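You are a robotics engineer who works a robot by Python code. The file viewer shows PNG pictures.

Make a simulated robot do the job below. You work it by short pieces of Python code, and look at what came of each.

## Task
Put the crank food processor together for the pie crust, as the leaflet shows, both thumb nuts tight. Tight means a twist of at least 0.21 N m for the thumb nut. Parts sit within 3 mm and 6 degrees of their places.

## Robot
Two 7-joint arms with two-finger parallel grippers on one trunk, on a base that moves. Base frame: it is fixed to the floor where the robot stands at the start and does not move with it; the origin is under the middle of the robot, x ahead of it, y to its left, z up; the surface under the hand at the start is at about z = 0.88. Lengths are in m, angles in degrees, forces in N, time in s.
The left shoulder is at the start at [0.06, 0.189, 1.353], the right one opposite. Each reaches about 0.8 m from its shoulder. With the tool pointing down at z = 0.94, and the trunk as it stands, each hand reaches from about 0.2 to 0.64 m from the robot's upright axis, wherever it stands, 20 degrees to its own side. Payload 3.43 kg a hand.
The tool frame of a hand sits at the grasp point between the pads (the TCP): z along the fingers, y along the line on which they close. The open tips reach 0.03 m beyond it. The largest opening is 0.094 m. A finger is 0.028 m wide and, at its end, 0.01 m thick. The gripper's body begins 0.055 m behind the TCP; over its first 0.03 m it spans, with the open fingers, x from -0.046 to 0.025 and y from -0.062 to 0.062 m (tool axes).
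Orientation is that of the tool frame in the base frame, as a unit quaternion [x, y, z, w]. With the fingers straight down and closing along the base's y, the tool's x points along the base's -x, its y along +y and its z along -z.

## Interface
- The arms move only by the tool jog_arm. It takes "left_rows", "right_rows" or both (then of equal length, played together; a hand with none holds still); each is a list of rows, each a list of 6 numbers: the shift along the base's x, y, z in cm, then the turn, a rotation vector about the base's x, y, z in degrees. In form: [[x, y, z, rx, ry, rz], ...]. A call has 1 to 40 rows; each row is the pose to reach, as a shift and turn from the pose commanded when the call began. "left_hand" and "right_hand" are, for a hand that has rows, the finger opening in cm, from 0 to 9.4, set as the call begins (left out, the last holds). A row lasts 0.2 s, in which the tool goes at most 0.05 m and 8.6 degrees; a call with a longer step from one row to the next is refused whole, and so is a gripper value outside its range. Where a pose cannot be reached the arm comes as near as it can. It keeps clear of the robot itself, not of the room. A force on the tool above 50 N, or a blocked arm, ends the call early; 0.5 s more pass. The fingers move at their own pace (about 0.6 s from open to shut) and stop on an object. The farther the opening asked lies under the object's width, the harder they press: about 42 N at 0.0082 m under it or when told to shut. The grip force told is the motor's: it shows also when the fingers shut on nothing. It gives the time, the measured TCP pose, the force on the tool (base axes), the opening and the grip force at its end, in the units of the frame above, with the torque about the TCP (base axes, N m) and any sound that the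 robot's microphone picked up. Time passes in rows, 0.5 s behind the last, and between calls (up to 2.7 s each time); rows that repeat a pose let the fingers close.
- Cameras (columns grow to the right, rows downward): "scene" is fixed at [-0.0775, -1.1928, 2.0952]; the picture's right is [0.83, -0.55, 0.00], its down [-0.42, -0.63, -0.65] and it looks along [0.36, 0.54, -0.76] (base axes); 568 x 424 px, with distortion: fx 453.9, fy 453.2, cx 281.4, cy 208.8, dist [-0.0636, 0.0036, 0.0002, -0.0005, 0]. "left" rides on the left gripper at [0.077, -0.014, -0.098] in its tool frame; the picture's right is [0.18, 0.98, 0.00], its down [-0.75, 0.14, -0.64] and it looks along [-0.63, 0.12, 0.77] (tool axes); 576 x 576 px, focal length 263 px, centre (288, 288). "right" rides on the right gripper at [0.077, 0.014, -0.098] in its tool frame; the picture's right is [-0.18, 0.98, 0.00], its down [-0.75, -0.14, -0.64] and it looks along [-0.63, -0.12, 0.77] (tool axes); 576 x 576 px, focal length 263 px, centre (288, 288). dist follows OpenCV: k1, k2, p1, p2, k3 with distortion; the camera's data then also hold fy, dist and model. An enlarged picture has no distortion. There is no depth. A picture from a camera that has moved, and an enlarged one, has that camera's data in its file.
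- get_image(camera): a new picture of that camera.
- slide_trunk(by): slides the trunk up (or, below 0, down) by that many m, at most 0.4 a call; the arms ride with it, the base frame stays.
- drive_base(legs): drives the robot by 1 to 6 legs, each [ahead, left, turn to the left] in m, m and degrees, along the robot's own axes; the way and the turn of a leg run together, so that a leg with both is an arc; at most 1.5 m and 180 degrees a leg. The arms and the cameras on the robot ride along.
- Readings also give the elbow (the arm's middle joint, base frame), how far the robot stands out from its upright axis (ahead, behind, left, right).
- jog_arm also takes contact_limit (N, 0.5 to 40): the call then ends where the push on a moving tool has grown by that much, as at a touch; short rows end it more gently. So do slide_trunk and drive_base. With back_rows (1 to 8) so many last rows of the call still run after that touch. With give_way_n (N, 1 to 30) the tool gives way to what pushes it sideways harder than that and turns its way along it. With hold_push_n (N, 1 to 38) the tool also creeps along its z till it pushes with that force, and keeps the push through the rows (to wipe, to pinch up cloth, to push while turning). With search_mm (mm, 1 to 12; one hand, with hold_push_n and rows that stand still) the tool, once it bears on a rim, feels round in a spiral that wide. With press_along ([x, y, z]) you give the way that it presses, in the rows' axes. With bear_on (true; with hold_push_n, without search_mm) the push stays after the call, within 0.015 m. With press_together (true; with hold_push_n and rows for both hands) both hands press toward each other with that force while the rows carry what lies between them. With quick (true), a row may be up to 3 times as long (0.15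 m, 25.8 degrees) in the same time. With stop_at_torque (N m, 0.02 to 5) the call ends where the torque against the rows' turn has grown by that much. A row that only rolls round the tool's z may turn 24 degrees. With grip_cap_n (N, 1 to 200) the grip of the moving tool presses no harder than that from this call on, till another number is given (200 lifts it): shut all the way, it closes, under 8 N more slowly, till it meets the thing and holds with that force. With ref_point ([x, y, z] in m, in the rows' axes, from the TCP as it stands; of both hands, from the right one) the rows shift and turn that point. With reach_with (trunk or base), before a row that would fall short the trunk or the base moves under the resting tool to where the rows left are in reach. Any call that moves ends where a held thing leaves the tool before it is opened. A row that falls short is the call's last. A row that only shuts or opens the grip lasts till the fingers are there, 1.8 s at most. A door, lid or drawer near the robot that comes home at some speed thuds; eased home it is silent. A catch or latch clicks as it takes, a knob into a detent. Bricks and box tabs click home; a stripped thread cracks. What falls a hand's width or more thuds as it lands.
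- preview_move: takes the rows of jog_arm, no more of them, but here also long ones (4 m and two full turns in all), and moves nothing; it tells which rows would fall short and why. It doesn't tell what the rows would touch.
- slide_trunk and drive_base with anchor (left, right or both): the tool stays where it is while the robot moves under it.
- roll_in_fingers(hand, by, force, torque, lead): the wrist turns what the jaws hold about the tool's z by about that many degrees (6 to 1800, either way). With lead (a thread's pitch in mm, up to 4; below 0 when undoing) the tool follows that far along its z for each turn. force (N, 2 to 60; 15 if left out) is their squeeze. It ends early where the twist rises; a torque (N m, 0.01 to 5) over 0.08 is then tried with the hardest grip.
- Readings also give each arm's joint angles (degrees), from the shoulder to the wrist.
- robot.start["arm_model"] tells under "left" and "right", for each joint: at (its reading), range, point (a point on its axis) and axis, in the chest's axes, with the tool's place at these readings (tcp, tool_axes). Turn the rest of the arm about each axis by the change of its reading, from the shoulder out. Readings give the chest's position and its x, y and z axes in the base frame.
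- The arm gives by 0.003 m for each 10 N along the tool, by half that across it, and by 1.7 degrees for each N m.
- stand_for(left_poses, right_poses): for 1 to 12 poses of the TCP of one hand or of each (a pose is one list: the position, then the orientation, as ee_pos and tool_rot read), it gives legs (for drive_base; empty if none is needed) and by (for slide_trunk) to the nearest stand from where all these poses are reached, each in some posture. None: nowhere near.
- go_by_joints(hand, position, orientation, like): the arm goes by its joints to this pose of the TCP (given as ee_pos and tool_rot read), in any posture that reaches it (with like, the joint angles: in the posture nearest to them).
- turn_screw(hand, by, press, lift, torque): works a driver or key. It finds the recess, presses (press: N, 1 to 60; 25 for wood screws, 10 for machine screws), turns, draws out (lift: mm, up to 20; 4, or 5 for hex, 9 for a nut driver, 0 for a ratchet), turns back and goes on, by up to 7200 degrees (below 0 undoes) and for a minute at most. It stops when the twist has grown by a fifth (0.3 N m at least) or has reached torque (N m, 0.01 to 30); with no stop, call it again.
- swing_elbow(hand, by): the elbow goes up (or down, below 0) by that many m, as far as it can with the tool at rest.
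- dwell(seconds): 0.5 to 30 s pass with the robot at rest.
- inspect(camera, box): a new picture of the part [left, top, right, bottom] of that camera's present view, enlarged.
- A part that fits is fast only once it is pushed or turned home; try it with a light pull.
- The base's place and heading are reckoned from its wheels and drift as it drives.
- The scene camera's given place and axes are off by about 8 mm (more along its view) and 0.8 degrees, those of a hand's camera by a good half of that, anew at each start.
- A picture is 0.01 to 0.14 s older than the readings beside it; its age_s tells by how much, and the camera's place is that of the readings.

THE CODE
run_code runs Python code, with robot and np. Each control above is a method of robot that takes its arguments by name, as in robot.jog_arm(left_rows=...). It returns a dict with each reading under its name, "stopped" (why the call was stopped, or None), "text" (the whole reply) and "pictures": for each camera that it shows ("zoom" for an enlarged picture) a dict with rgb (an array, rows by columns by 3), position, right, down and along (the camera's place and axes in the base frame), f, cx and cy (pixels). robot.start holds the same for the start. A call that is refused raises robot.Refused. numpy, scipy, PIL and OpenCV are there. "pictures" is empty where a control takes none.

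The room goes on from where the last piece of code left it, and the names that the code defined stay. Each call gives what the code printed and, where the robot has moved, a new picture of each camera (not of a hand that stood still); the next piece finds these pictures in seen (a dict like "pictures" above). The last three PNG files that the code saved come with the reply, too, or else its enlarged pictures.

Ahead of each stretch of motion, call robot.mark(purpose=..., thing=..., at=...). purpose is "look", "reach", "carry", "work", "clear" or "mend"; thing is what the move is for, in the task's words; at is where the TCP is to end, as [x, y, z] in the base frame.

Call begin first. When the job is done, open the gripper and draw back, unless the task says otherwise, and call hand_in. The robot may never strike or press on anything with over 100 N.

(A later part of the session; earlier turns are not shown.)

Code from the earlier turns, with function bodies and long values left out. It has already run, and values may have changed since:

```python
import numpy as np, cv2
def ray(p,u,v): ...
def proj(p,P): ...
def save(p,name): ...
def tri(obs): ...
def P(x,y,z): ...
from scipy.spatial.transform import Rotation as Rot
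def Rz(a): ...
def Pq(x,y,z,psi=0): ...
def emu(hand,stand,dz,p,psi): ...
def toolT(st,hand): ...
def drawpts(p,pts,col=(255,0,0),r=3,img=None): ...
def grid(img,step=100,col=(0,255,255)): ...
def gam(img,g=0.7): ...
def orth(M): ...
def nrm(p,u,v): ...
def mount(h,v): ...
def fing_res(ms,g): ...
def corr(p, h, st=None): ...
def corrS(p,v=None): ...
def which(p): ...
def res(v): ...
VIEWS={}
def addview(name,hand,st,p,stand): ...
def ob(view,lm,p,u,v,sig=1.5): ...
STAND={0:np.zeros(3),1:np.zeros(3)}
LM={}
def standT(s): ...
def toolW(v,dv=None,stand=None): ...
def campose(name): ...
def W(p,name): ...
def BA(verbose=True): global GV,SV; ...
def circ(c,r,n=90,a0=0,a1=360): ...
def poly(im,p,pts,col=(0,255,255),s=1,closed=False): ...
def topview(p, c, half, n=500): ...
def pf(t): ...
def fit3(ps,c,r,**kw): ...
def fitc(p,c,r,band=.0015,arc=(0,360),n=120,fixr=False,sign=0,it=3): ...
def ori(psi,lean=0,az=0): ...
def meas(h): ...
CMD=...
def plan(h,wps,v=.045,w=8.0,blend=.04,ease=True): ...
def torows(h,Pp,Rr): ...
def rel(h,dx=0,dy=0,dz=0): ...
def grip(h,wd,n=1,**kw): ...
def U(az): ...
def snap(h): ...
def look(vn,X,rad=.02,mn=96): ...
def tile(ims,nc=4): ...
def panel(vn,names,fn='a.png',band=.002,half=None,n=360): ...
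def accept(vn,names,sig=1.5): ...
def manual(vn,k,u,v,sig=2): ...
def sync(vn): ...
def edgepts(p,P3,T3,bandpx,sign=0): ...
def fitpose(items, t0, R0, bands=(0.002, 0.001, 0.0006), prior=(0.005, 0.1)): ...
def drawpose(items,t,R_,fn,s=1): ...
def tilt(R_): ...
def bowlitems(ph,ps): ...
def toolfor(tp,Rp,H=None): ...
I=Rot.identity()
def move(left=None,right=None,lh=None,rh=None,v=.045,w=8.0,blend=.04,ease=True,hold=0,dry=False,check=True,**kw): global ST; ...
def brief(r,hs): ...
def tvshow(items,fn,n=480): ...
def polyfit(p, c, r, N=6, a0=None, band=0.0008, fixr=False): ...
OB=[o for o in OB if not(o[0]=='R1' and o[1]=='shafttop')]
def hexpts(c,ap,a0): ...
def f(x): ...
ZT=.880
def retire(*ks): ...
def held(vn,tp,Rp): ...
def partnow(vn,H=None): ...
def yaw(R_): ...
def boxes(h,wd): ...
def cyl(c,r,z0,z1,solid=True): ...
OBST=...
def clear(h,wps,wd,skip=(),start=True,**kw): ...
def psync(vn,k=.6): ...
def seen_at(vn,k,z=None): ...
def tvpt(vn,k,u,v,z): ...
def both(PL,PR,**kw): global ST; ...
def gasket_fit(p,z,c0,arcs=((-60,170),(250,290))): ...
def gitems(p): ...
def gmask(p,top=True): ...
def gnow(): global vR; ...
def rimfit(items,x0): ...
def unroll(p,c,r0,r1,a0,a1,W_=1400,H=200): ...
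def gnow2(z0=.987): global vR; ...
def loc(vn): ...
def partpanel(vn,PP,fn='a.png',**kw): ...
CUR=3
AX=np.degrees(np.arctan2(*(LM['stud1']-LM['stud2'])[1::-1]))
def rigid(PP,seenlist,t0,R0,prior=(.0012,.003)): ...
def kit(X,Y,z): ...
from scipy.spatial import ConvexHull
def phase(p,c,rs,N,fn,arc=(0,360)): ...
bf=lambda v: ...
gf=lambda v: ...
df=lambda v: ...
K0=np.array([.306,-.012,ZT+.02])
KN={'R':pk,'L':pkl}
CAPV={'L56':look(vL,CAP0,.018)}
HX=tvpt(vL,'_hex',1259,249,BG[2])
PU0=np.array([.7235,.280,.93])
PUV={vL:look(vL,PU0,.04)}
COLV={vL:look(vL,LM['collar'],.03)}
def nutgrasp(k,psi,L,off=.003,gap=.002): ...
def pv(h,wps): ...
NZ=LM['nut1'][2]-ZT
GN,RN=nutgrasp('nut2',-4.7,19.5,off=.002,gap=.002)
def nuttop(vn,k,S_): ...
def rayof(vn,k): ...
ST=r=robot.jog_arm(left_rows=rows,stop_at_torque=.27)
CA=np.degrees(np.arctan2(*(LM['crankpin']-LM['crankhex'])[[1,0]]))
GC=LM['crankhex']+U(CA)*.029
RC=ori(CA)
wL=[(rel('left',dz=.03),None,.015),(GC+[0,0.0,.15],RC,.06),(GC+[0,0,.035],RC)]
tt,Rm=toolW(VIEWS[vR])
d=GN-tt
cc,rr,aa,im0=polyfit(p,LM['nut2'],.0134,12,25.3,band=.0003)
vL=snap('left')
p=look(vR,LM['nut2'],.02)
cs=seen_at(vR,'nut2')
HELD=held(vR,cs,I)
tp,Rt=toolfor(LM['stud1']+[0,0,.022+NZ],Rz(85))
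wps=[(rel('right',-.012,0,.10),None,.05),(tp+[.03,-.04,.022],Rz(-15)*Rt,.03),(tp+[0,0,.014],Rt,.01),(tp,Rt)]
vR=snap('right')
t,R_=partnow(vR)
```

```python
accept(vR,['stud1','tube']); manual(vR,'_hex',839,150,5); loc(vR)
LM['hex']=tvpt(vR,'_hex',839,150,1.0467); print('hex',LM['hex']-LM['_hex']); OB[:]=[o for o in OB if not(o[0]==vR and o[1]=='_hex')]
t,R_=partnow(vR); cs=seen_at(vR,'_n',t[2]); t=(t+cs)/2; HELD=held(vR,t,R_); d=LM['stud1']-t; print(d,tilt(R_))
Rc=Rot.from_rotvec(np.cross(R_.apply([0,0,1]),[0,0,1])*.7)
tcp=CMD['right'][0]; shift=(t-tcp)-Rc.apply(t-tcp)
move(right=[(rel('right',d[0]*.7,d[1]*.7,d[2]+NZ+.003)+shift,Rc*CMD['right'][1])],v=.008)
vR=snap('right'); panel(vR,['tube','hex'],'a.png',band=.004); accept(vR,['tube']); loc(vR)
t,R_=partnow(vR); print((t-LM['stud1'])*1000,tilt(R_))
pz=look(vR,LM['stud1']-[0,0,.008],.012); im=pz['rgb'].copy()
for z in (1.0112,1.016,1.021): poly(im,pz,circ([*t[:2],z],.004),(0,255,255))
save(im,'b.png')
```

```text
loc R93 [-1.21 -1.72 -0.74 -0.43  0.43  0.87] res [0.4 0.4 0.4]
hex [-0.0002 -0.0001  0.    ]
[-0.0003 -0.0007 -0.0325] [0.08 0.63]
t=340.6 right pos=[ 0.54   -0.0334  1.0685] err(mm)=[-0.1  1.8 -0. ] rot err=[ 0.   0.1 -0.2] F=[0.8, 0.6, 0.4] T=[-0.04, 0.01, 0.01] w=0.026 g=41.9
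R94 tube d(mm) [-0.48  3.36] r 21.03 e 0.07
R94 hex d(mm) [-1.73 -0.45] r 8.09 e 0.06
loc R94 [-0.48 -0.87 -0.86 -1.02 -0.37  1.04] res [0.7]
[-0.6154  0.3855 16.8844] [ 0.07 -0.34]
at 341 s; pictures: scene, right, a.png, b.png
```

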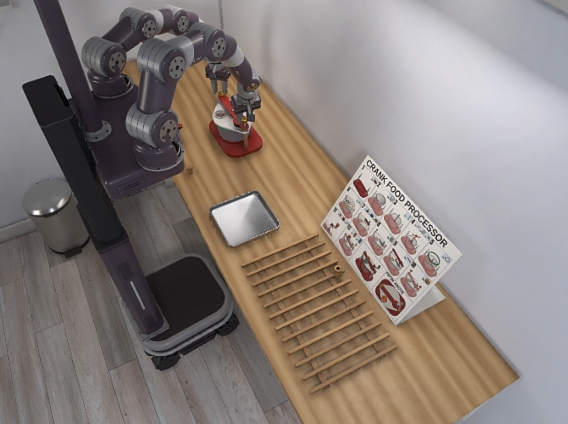

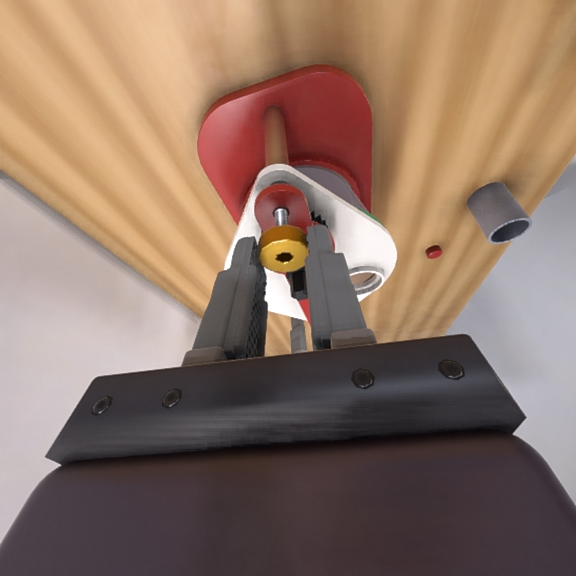

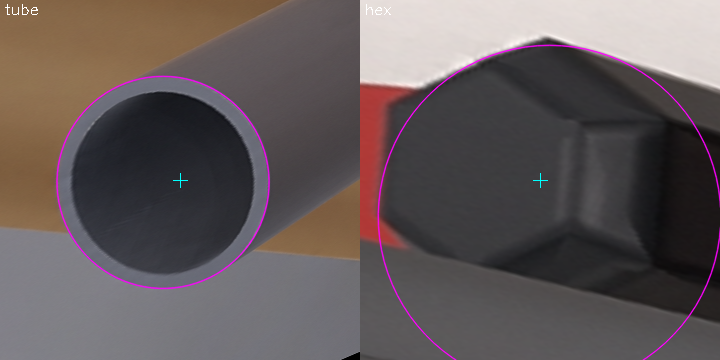

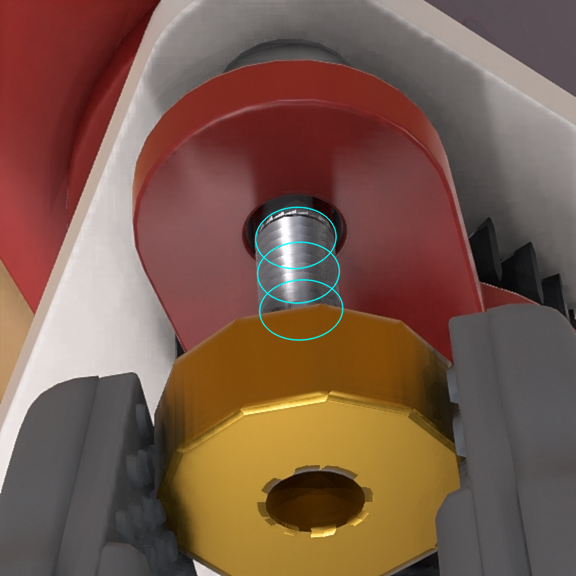

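```python
move(right=[(rel('right',0,0,-.0145),None)],v=.002,contact_limit=4,ease=False)
vR=snap('right'); panel(vR,['tube','hex','stud1'],'a.png',band=.004); accept(vR,['tube']); loc(vR)
t,R_=partnow(vR); print((t-LM['stud1'])*1000,tilt(R_))
save(look(vR,t-[0,0,.005],.025),'b.png')
```

```text
t=343.1 right pos=[ 0.541  -0.0316  1.0531] err(mm)=[ 0.9  3.6 -0.9] rot err=[ 0.   0.1 -0.2] F=[-0.4, 1.3, -0.2] T=[0.05, 0.01, 0.0] w=0.026 g=42.4
  stopped in row 8 (right hand): the force on the tool changed by as much as was asked; the commanded pose now lies on the row's line, as far along as the tool got
R95 tube d(mm) [1.65 3.12] r 20.95 e 0.06
R95 hex d(mm) [ 2.14 -0.6 ] r 5.3 e 0.07
R95 stud1 d(mm) [1.37 2.57] r 2.98 e 0.02
loc R95 [-1.82 -1.25 -0.48 -0.81  0.13  2.03] res [0.8]
[-0.2621  1.9399  1.7085] [ 0.09 -0.37]
at 343 s; pictures: scene, right, a.png, b.png
```

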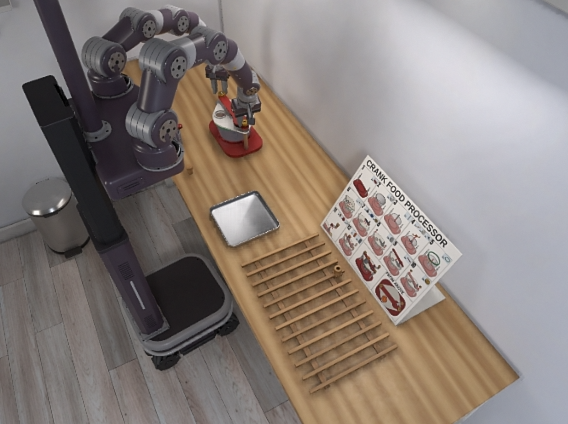

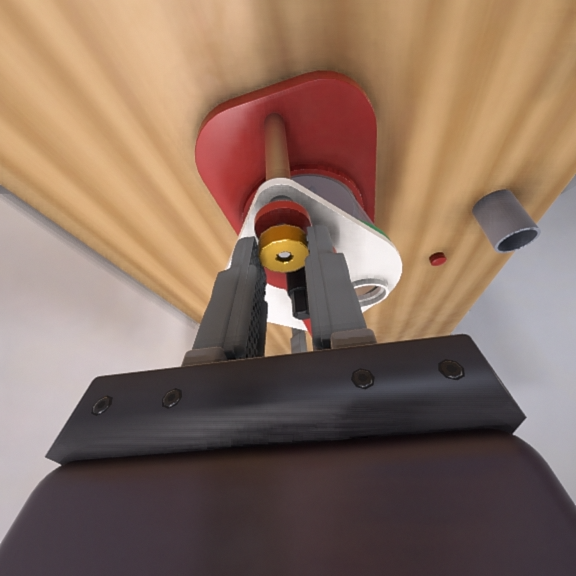

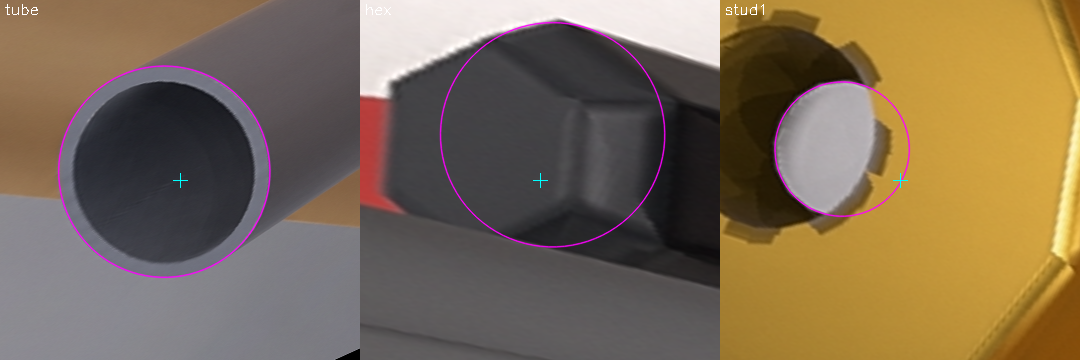

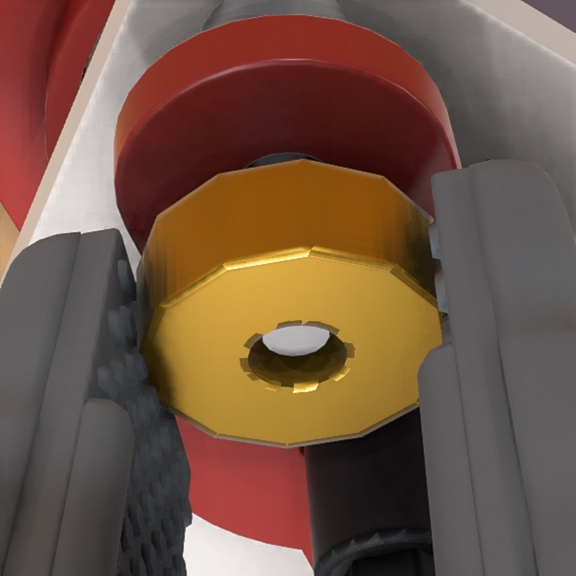

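```python
accept(vR,['stud1']); loc(vR)
t,R_=partnow(vR); print((t-LM['stud1'])*1000)
cc,rr,aa,im0=polyfit(look(vR,t,.02),t,.0134,12,band=.0005); print(cc,rr,aa)
tt,Rm=toolW(VIEWS[vR]); BR=tt-CMD['right'][0]; print('bias',BR)
ps0=90+aa; G=np.array([*LM['stud1'][:2],1.030+.022]); RV=ori(ps0)
wps=[(G-BR*[.6,.6,1]+[0,0,.001],RV)]
clear('right',wps,.035,skip=('post1','sp_a','lid','bowl'))
robot.mark(purpose='reach',thing='second thumb nut',at=[float(x) for x in G])
grip('right',3.6)
move(right=wps,w=7)
vR=snap('right'); save(VIEWS[vR]['pic'],'h.png'); LM['_n']=np.array([*LM['stud1'][:2],1.030])
panel(vR,['_n','stud1','tube','hex'],'a.png',band=.004); print(ST['right_joint angles'])
```

```text
loc R95 [-1.24 -2.16 -0.29 -0.33  0.65  2.07] res [0.7 0.3]
[0.3032 1.0318 1.9013]
[ 0.5421 -0.0267  1.0294] 0.013273107137296125 21.16351453643725
bias [ 0.0006  0.0017 -0.0017]
clearance {'biggear': (15, 'F2', 0.92), 'bridge': (11, 'f1', 0.0)}
t=343.6 right pos=[ 0.5411 -0.0336  1.0529] err(mm)=[ 1.   1.6 -1.1] rot err=[-0.1  0.2 -0.2] F=[0.2, 0.8, 0.3] T=[0.02, 0.03, -0.04] w=0.0361 g=0.0
t=345.4 right pos=[ 0.5419 -0.0256  1.0539] err(mm)=[ 0.6  3.3 -0.8] rot err=[-0.3  0.   0. ] F=[0.5, 1.0, 0.7] T=[-0.01, 0.0, -0.01] w=0.0361 g=0.1
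R96 _n d(mm) [0.53 1.42] r 4.35 e 0.03
R96 stud1 d(mm) [0.55 1.46] r 2.98 e 0.02
R96 tube d(mm) [ 0.56 -2.49] r 20.98 e 0.22
R96 hex d(mm) [0.13 1.26] r 4.54 e 0.1
[-31.4, 40.1, 45.6, 57.6, -0.3, 36.6, -79.6]
at 345 s; pictures: scene, right, h.png, a.png
```

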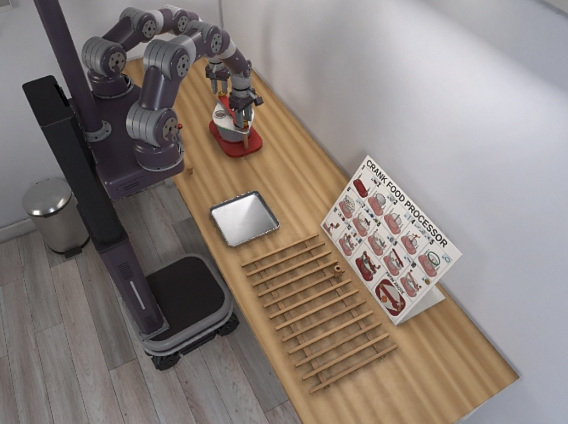

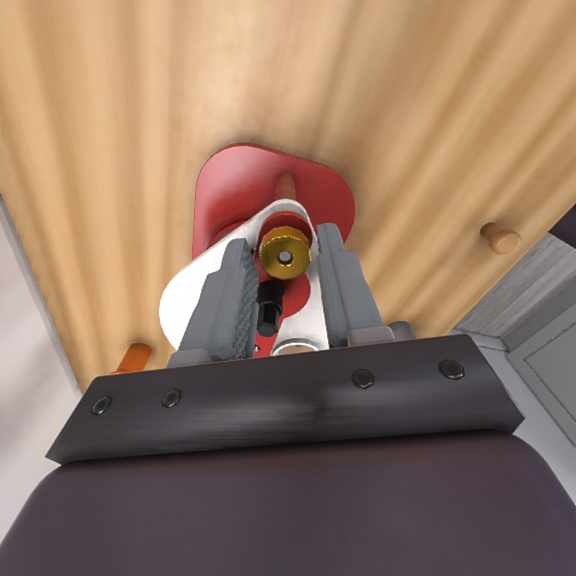

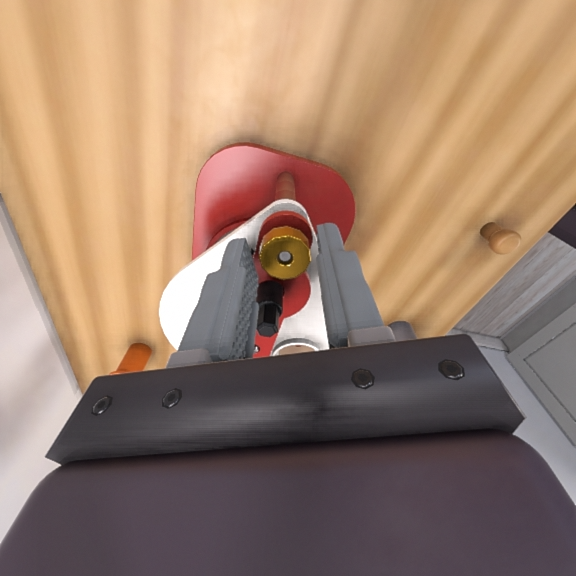

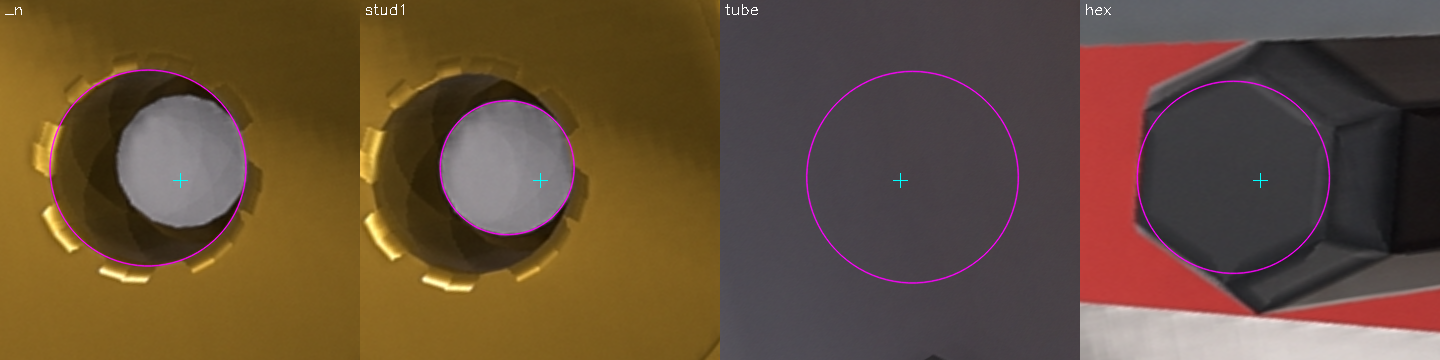

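```python
accept(vR,['stud1']); accept(vR,['hex'],4); loc(vR); KN[vR]=look(vR,K0,.03)
def nutstate(show='a.png'):
    global vR
    LM['_n']=np.array([*LM['stud1'][:2],NT[0]])
    panel(vR,['_n','stud1'],show,band=.003); S1=seen_at(vR,'stud1')
    pn=look(vR,[*S1[:2],NT[0]],.02); cc,rr,aa,im0=polyfit(pn,[*S1[:2],NT[0]],.0135,12,band=.0005)
    u,v=proj(pn,cc)[0]; o,d=ray(pn,u,v); s=((S1[:2]-o[:2])@d[:2])/(d[:2]@d[:2]); z2=(o+s*d)[2]
    z1=nuttop(vR,'_n',S1)[0]
    tt,Rm=toolW(VIEWS[vR]); ps=(yaw(Rot.from_matrix(Rm))+180)%360
    print('top',round(z1,5),round(z2,5),'r',round(rr*1000,2),'flat',round(aa,1),'psi',round(ps,1),'stud-tcp',np.round((S1-tt)*1000,2)); return S1-tt,aa,ps,z1
NT=[1.030]; e,aa,ps,z1=nutstate()
```

```text
loc R96 [-0.48 -1.16 -0.3  -0.07  0.11 -0.15] res [0.8 0.9]
R96 _n d(mm) [0.08 0.08] r 4.33 e 0.02
R96 stud1 d(mm) [0.09 0.11] r 2.97 e 0.02
top 1.02996 1.02999 r 13.5 flat 20.5 psi 111.2 stud-tcp [  0.36  -0.89 -26.28]
at 345 s; pictures: a.png
```

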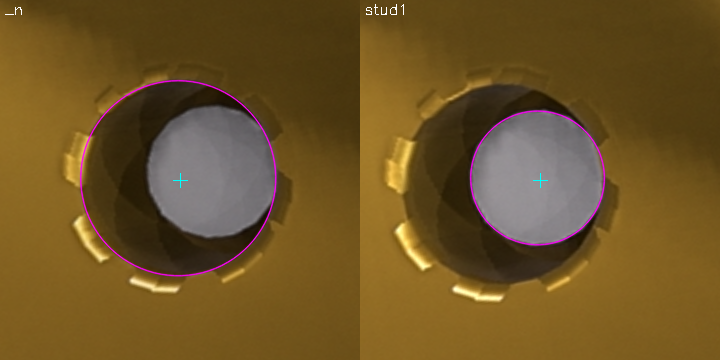

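```python
TOT=[0.]
def rollrows(h,ang,step,first=(0,0,0)):
    A,b=standT(STAND[CUR]); ax=A.T@CMD[h][1].apply([0,0,1]); n=int(np.ceil(abs(ang)/step-1e-6)); f=list(A.T@np.array(first,float)*100)
    return [[float(c) for c in f+list(ax*ang*i/n)] for i in range(n+1)]
def roll(ang,hand,step=22.5,first=(0,0,0),h='right',**kw):
    global ST
    ST=r=robot.jog_arm(**{h+'_rows':rollrows(h,ang,step,first),h+'_hand':hand},**kw)
    y0=yaw(CMD[h][1])
    if 'commanded pose is now' in r['text']: CMD[h]=meas(h)
    else: CMD[h]=(CMD[h][0]+np.array(first,float),CMD[h][1]*Rz(ang))
    done=(y0-yaw(CMD[h][1])+180)%360-180
    if hand<3: TOT[0]+=done
    print(f"t={r['clock']} turned {done:.1f} tot {TOT[0]:.0f} psi {(yaw(meas(h)[1])+180)%360:.1f} F={r[h+'_ft_force']} T={r[h+'_wrist_torque']} w={r[h+'_width']} g={r[h+'_gripper_force']} z={meas(h)[0][2]:.4f}",r['stopped'] or '')
    return r
robot.mark(purpose='work',thing='second thumb nut',at=[float(G[0]),float(G[1]),1.047])
roll(ps-40,2.3,step=23.9,first=(.00025,-.0006,-.0012),stop_at_torque=.15)
roll(-90,3.3,first=(0,0,-.0003))
roll(90,2.3,stop_at_torque=.15)
roll(-90,3.3,first=(0,0,-.0003))
vR=snap('right'); save(VIEWS[vR]['pic'],'h.png'); NT[0]=1.030-TOT[0]/360*.00125; print(NT); e,aa,ps,z1=nutstate()
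```

```text
t=346.6 turned 71.2 tot 71 psi 40.0 F=[-0.8, -0.3, -0.4] T=[0.02, 0.02, 0.05] w=0.0269 g=17.0 z=1.0536 
t=348.3 turned -90.0 tot 71 psi 130.0 F=[-1.5, 1.1, 0.3] T=[0.0, -0.02, -0.02] w=0.0328 g=0.1 z=1.0532 
t=350.0 turned 90.0 tot 161 psi 39.6 F=[-2.8, -0.7, -0.3] T=[-0.09, 0.08, 0.04] w=0.0269 g=16.8 z=1.0526 
t=351.5 turned -90.0 tot 161 psi 130.1 F=[-0.2, 0.9, 0.2] T=[0.0, -0.03, 0.0] w=0.0327 g=0.1 z=1.0518 
[np.float64(1.0294404416625846)]
R97 _n d(mm) [-0.19  1.21] r 4.37 e 0.02
R97 stud1 d(mm) [-0.16  1.15] r 2.99 e 0.02
top 1.02954 1.02954 r 13.59 flat 4.4 psi 130.2 stud-tcp [ -0.85  -0.06 -24.5 ]
at 351 s; pictures: scene, right, h.png, a.png
```

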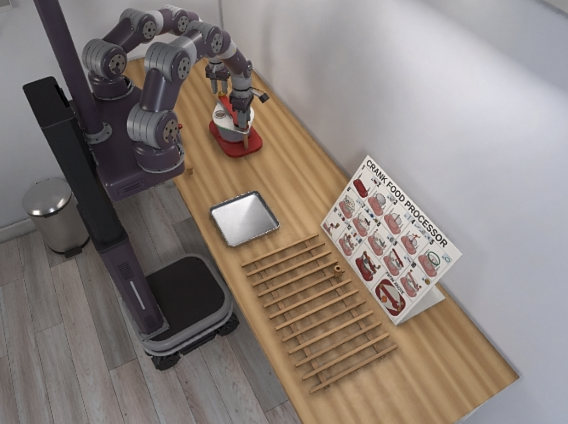

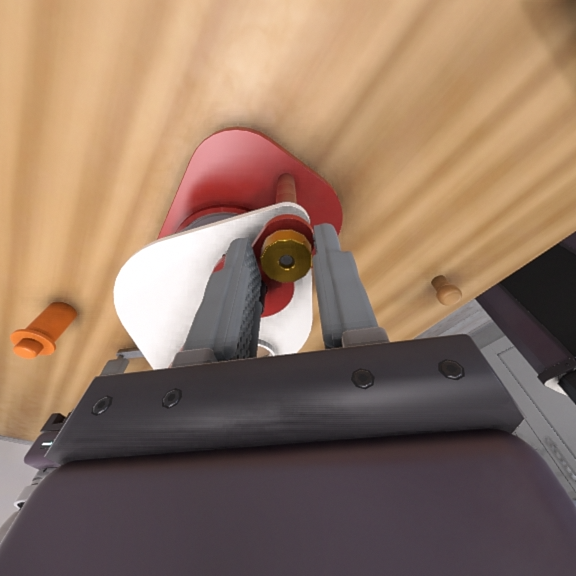

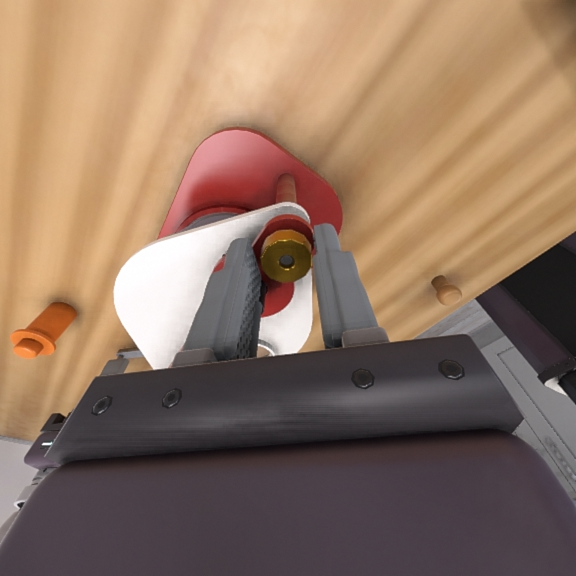

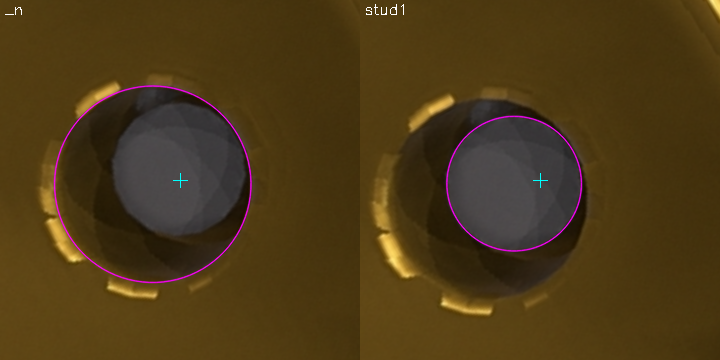

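```python
for i in range(10):
    r=roll(90,2.3,stop_at_torque=.15,first=(-.0003,0,0) if i==0 else (0,0,0))
    if r['stopped'] or 'stopped in' in r['text']: print(r['text'][-300:]); break
    roll(-90,3.3,first=(0,0,-.0003))
vR=snap('right'); save(VIEWS[vR]['pic'],'h.png'); NT[0]=1.030-TOT[0]/360*.00125; print(NT); e,aa,ps,z1=nutstate()
```

```text
t=353.2 turned 90.0 tot 251 psi 39.6 F=[0.9, -2.3, 0.4] T=[-0.05, -0.03, 0.05] w=0.0267 g=16.5 z=1.0516 
t=355.0 turned -90.0 tot 251 psi 130.0 F=[-0.8, -0.5, -0.1] T=[0.04, 0.0, 0.0] w=0.0326 g=0.0 z=1.0529 
t=356.8 turned 90.0 tot 341 psi 39.7 F=[-2.4, -0.3, -0.9] T=[0.01, 0.01, 0.03] w=0.0267 g=16.2 z=1.0528 
t=358.4 turned -90.0 tot 341 psi 130.0 F=[0.0, 0.0, 0.4] T=[0.03, 0.01, 0.01] w=0.0327 g=0.1 z=1.0503 
t=360.1 turned 90.0 tot 431 psi 39.7 F=[-0.4, 1.9, 0.4] T=[0.06, -0.05, 0.02] w=0.0263 g=17.0 z=1.0500 
t=361.8 turned -90.0 tot 431 psi 129.9 F=[0.8, 0.0, -0.3] T=[0.02, 0.01, -0.01] w=0.0324 g=0.0 z=1.0508 
t=363.6 turned 90.0 tot 521 psi 40.0 F=[1.6, -1.3, 0.1] T=[-0.01, -0.07, 0.01] w=0.0268 g=16.9 z=1.0503 
t=365.3 turned -90.0 tot 521 psi 130.0 F=[-0.1, 0.0, -0.3] T=[-0.04, 0.02, -0.01] w=0.0327 g=0.2 z=1.0508 
t=367.0 turned 90.0 tot 611 psi 40.1 F=[3.5, -1.0, -0.8] T=[0.02, 0.01, 0.01] w=0.0266 g=17.3 z=1.0504 
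t=368.7 turned -90.0 tot 611 psi 130.0 F=[0.3, 0.0, 0.4] T=[-0.03, 0.03, -0.02] w=0.0328 g=0.1 z=1.0498 
t=370.4 turned 90.0 tot 701 psi 39.8 F=[1.7, 1.1, -0.7] T=[0.0, -0.06, 0.03] w=0.0267 g=16.9 z=1.0497 
t=372.1 turned -90.0 tot 701 psi 130.2 F=[0.2, -0.7, -0.5] T=[-0.01, -0.02, 0.02] w=0.0326 g=0.0 z=1.0509 
t=373.8 turned 90.0 tot 791 psi 39.8 F=[2.1, 0.0, -0.5] T=[0.05, 0.01, 0.04] w=0.0265 g=17.3 z=1.0513 
t=375.7 turned -90.0 tot 791 psi 130.2 F=[0.2, 0.9, 0.0] T=[-0.01, 0.01, 0.0] w=0.0326 g=0.0 z=1.0497 
t=377.4 turned 90.0 tot 881 psi 39.8 F=[-2.3, -0.7, 0.7] T=[0.0, -0.05, 0.04] w=0.0268 g=17.2 z=1.0494 
t=379.1 turned -90.0 tot 881 psi 130.0 F=[0.4, 0.1, 0.3] T=[-0.02, -0.01, 0.0] w=0.0326 g=0.1 z=1.0498 
t=380.8 turned 90.0 tot 971 psi 39.8 F=[1.7, -0.2, 0.2] T=[0.0, -0.04, 0.01] w=0.0267 g=17.3 z=1.0496 
t=382.5 turned -90.0 tot 971 psi 130.2 F=[-0.6, 0.4, 0.3] T=[-0.02, 0.0, 0.0] w=0.0326 g=0.0 z=1.0499 
t=384.3 turned 90.0 tot 1061 psi 39.7 F=[1.8, 0.1, 3.2] T=[0.03, 0.03, 0.05] w=0.0268 g=16.6 z=1.0497 
t=385.9 turned -90.0 tot 1061 psi 130.0 F=[0.2, 0.2, 0.2] T=[0.01, 0.01, 0.0] w=0.0329 g=0.1 z=1.0485 
[np.float64(1.0263154416625848)]
R98 _n d(mm) [0.13 0.75] r 4.36 e 0.02
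R98 stud1 d(mm) [0.16 0.71] r 2.97 e 0.02
top 1.02639 1.02639 r 13.53 flat 8.0 psi 130.0 stud-tcp [  0.38  -0.31 -21.06]
at 386 s; pictures: scene, h.png, a.png
```

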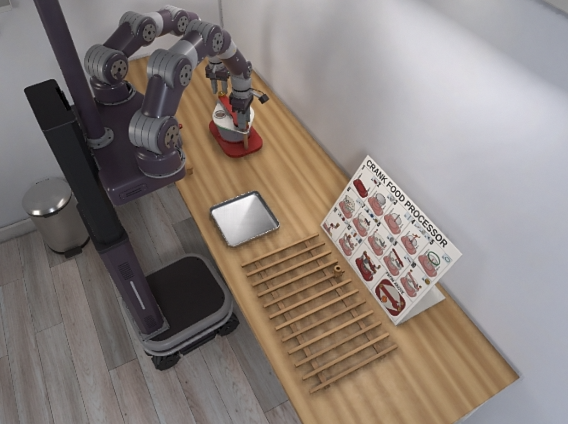

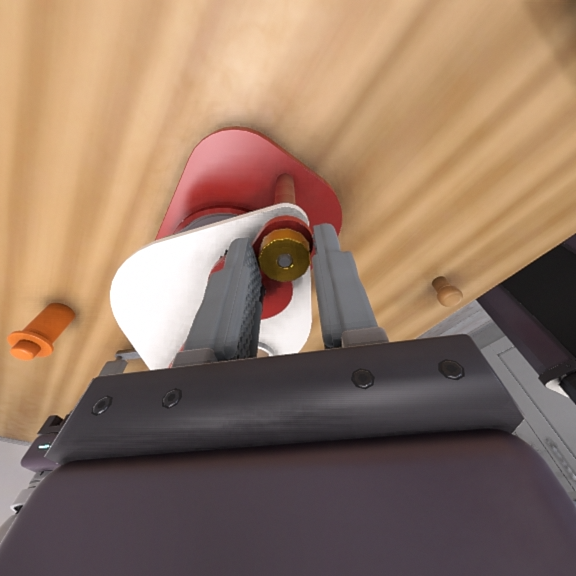

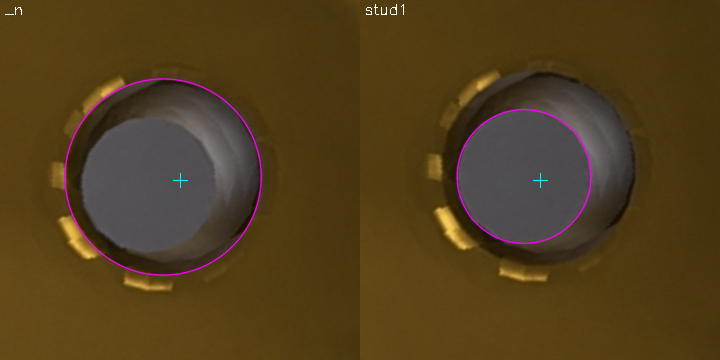

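```python
print(ST['chest position'],ST['left_ee_pos'],ST['left_ft_force'],ST['right_joint angles'])
for i in range(8):
    r=roll(90,2.3,step=22.5 if i<3 else 9,stop_at_torque=.15)
    if r['stopped'] or 'stopped in' in r['text']: print(r['text'][-300:]); break
    if r['right_wrist_torque'][2]>.12: break
    roll(-90,3.3,first=(0,0,-.0003))
vR=snap('right'); save(VIEWS[vR]['pic'],'h.png'); NT[0]=1.0301-TOT[0]/360*.00125; print(NT); e,aa,ps,z1=nutstate()
```

```text
[0.093, -0.0726, 1.3328] [0.6138, 0.3225, 0.9465] [0.8, -0.2, 0.2] [-31.3, 42.1, 33.5, 69.2, -0.3, 35.3, -98.6]
t=387.6 turned 90.0 tot 1151 psi 39.8 F=[2.4, -0.9, 0.3] T=[0.01, -0.02, 0.05] w=0.0264 g=16.9 z=1.0480 
t=389.3 turned -90.0 tot 1151 psi 130.1 F=[-0.4, 0.2, 0.9] T=[0.01, 0.03, -0.01] w=0.0325 g=0.1 z=1.0483 
t=391.0 turned 90.0 tot 1241 psi 39.8 F=[-0.1, 1.8, 0.3] T=[-0.06, -0.02, 0.04] w=0.0269 g=17.1 z=1.0496 
t=392.7 turned -90.0 tot 1241 psi 130.3 F=[0.8, 0.1, 0.2] T=[-0.01, -0.02, 0.0] w=0.0327 g=0.0 z=1.0482 
t=394.3 turned 90.0 tot 1331 psi 39.8 F=[-2.9, -1.4, -0.6] T=[-0.04, 0.04, 0.0] w=0.0265 g=16.5 z=1.0486 
t=396.0 turned -90.0 tot 1331 psi 130.1 F=[0.0, -0.2, -0.2] T=[-0.01, -0.03, -0.02] w=0.0328 g=0.0 z=1.0479 
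t=399.0 turned 90.0 tot 1421 psi 39.8 F=[1.1, -0.3, -0.1] T=[0.0, -0.07, 0.0] w=0.0265 g=16.3 z=1.0477 
t=400.7 turned -90.0 tot 1421 psi 130.3 F=[-0.1, 0.0, 0.1] T=[0.0, -0.03, 0.01] w=0.0327 g=0.1 z=1.0475 
t=404.6 turned 71.1 tot 1492 psi 58.9 F=[-0.5, 2.2, 0.7] T=[0.06, -0.04, -0.13] w=0.0265 g=16.8 z=1.0476 stopped in row 10 (right hand): the torque grew by the amount asked; the commanded pose is now the measured one
0.1]
stands out: [0.579, 0.253, 0.451, 0.277]
chest position: [0.0924, -0.0716, 1.3321]
chest axes: [[1.0, 0.0012, -0.0022], [-0.0012, 1.0, -0.0018], [0.0022, 0.0018, 1.0]]
stops so far: 1
stopped in row 10 (right hand): the torque grew by the amount asked; the commanded pose is now the measured one
[np.float64(1.0249185300204888)]
R99 _n d(mm) [0.56 0.87] r 4.36 e 0.04
R99 stud1 d(mm) [0.49 0.8 ] r 2.98 e 0.02
top 1.02507 1.02512 r 12.72 flat 28.5 psi 58.9 stud-tcp [ -0.19  -0.3  -19.74]
at 405 s; pictures: scene, right, h.png, a.png
```

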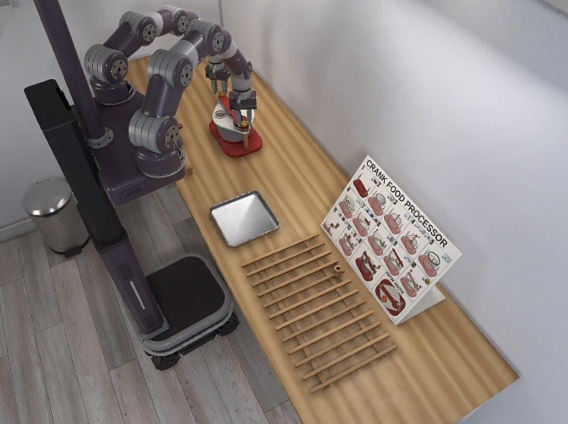

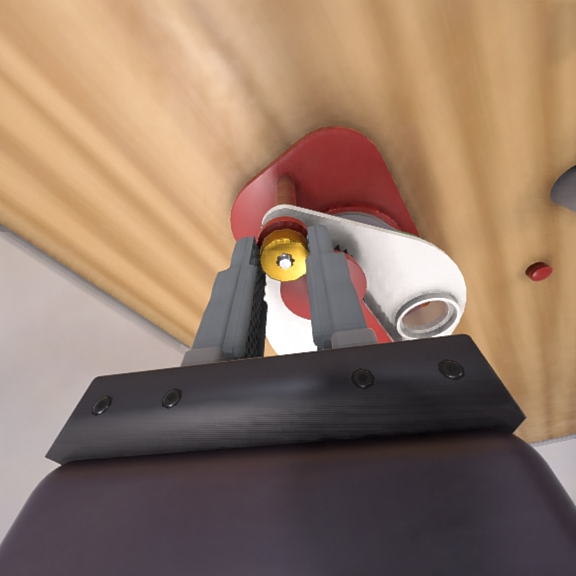

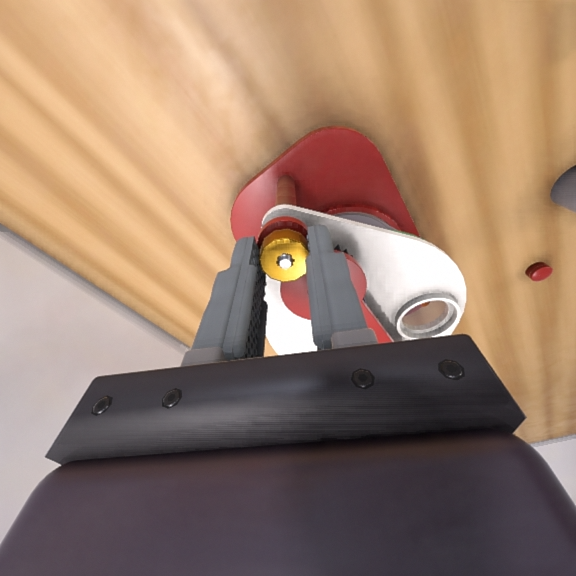

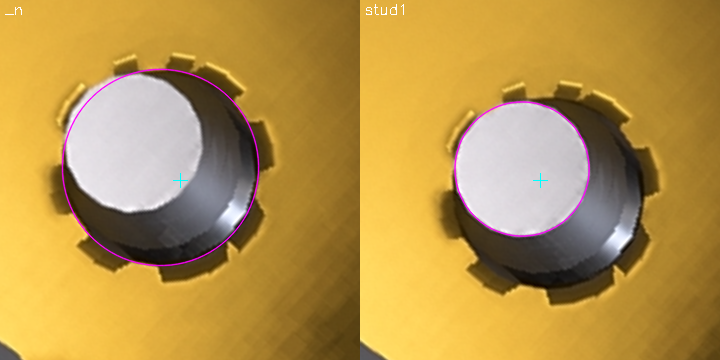

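```python
T0=ST['right_wrist_torque'][2]
r=roll(18,0,step=1,stop_at_torque=.30-T0)
```

```text
t=409.0 turned 18.0 tot 1510 psi 41.3 F=[-1.0, 2.5, 0.3] T=[0.09, -0.02, 0.17] w=0.0265 g=40.0 z=1.0476
at 409 s; pictures: scene, right
```

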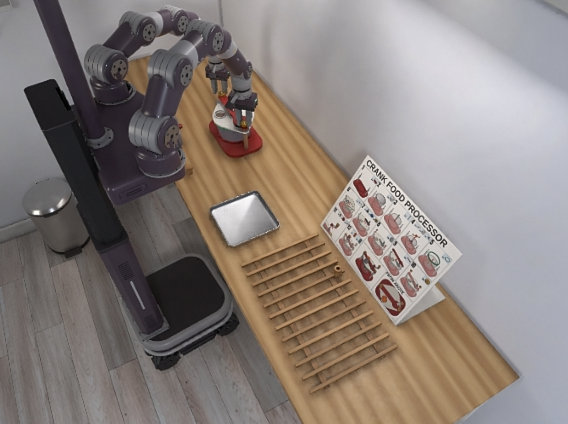

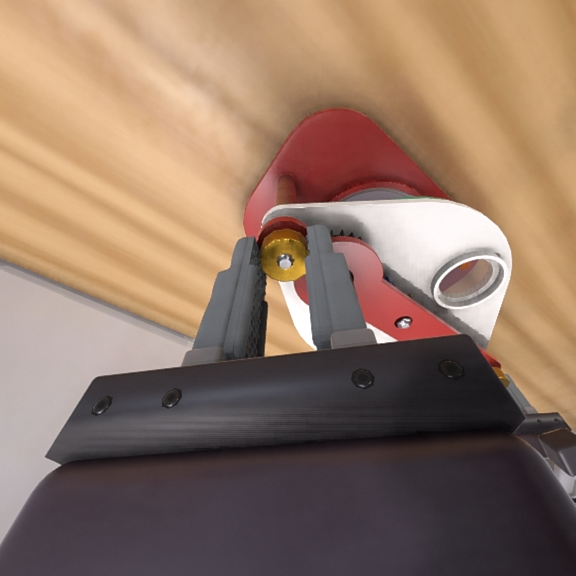

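```python
vR=snap('right'); panel(vR,['stud1','bc'],'a.png',band=.003)
a_=seen_at(vR,'stud1'); b_=seen_at(vR,'bc'); ax=np.degrees(np.arctan2(*(a_-b_)[[1,0]])); print('axis',ax,AX)
assert abs(ax-AX)<1.5
roll(-89.5,3.3,first=(0,0,0))
grip('right',0,1); T0=ST['right_wrist_torque'][2]
r=roll(87,0,step=3,stop_at_torque=.31-T0)
vR=snap('right'); NT[0]=1.0301-TOT[0]/360*.00125; print(NT); e,aa,ps,z1=nutstate()
```

```text
R100 stud1 d(mm) [0.37 0.82] r 2.98 e 0.02
R100 bc d(mm) [ 0.24 -0.2 ] r 6.3 e 0.03
axis -95.03922173712053 -95.07388619217592
t=410.7 turned -89.5 tot 1510 psi 130.7 F=[-0.9, -0.6, -0.3] T=[0.0, -0.02, 0.0] w=0.0332 g=0.1 z=1.0480 
t=411.3 right pos=[ 0.5415 -0.0269  1.048 ] err(mm)=[ 0.1 -0.4  0.4] rot err=[-0.   0.1  0.2] F=[-1.2, -0.8, 0.6] T=[0.02, 0.0, -0.03] w=0.0263 g=42.2
t=417.3 turned 64.1 tot 1574 psi 66.3 F=[-2.5, 0.3, 0.0] T=[0.02, -0.03, -0.28] w=0.0263 g=41.9 z=1.0478 stopped in row 24 (right hand): the torque grew by the amount asked; the commanded pose is now the measured one
[np.float64(1.0246332862497096)]
R101 _n d(mm) [0.46 1.39] r 4.42 e 0.1
R101 stud1 d(mm) [0.26 1.06] r 2.98 e 0.02
top 1.02522 1.02495 r 12.75 flat 6.6 psi 66.3 stud-tcp [ -0.07   0.08 -19.92]
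at 417 s; pictures: scene, right, a.png
```

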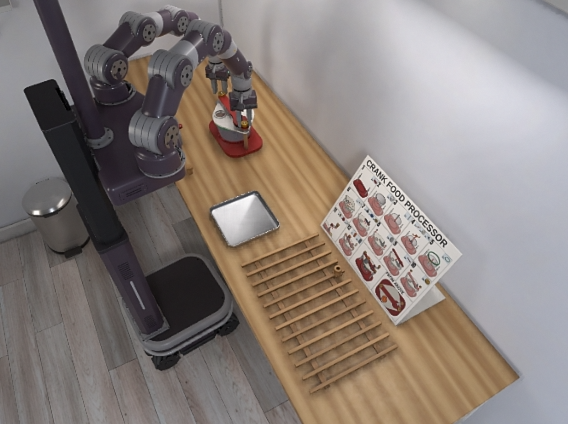

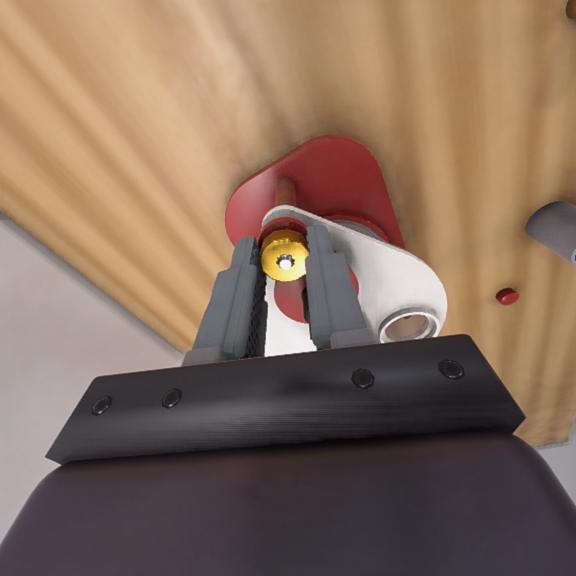

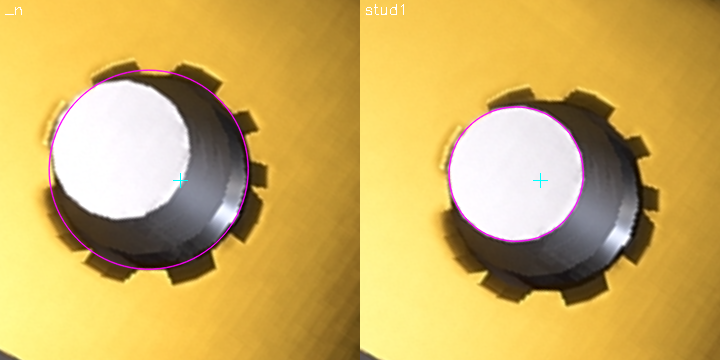

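```python
panel(vR,['stud1','tube'],'a.png',band=.003); accept(vR,['stud1']); loc(vR)
COLV[vR]=look(vR,LM['collar'],.03)
def rev(c,prof,n=60): return np.vstack([circ([c[0],c[1],ZT+z],r,n) for r,z in prof])
def sil(p,c,prof):
    uv=proj(p,rev(c,prof)); return uv[ConvexHull(uv).vertices]
def drawsil(p,c,parts):
    im=p['rgb'].copy()
    for prof in parts: cv2.polylines(im,[np.round((sil(p,c,prof)-.5)*16).astype(np.int32)],True,(0,255,255),1,cv2.LINE_AA,4)
    return cv2.resize(im,(int(480*im.shape[1]/im.shape[0]),480))
kparts=[[(.0083,0),(.0083,.022)],[(.0115,.022),(.013,.026),(.013,.032),(.0105,.037)]]
print(KN.keys(),CAPV.keys(),PUV.keys(),COLV.keys())
save(tile([drawsil(p,K0,kparts) for k,p in KN.items()],3),'a.png')
for psi in (60,90,135,170):
    Gk=np.array([K0[0],K0[1],ZT+.05]); print(psi,pv('right',[(rel('right',dz=.05),CMD['right'][1]),(Gk+[.03,0,.13],ori(psi)),(Gk+[0,0,.03],ori(psi)),(Gk,ori(psi))])[:300])
```

```text
R101 stud1 d(mm) [0.26 1.06] r 2.98 e 0.02
R101 tube d(mm) [-2.67  1.9 ] r 21.02 e 0.28
loc R101 [-0.09 -0.77 -0.42 -0.05  0.01  0.  ] res [0.3]
dict_keys(['R', 'L', 'S', 'L64', 'R96']) dict_keys(['L56', 'L62', 'L64', 'L68']) dict_keys(['L64', 'L68', 'R76', 'L91']) dict_keys(['L64', 'R76', 'L84', 'R101'])
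60 right hand would fall short: row 3, 4 (row 3: the arm would meet the robot's body; short by 0.084 m and 0.0 degrees; another posture of the arm reaches the last pose; with reach_with the robot looks for a place from which the rows are in reach)
90 every row is in reach
135 every row is in reach
170 every row is in reach
at 417 s; pictures: scene, a.png
```

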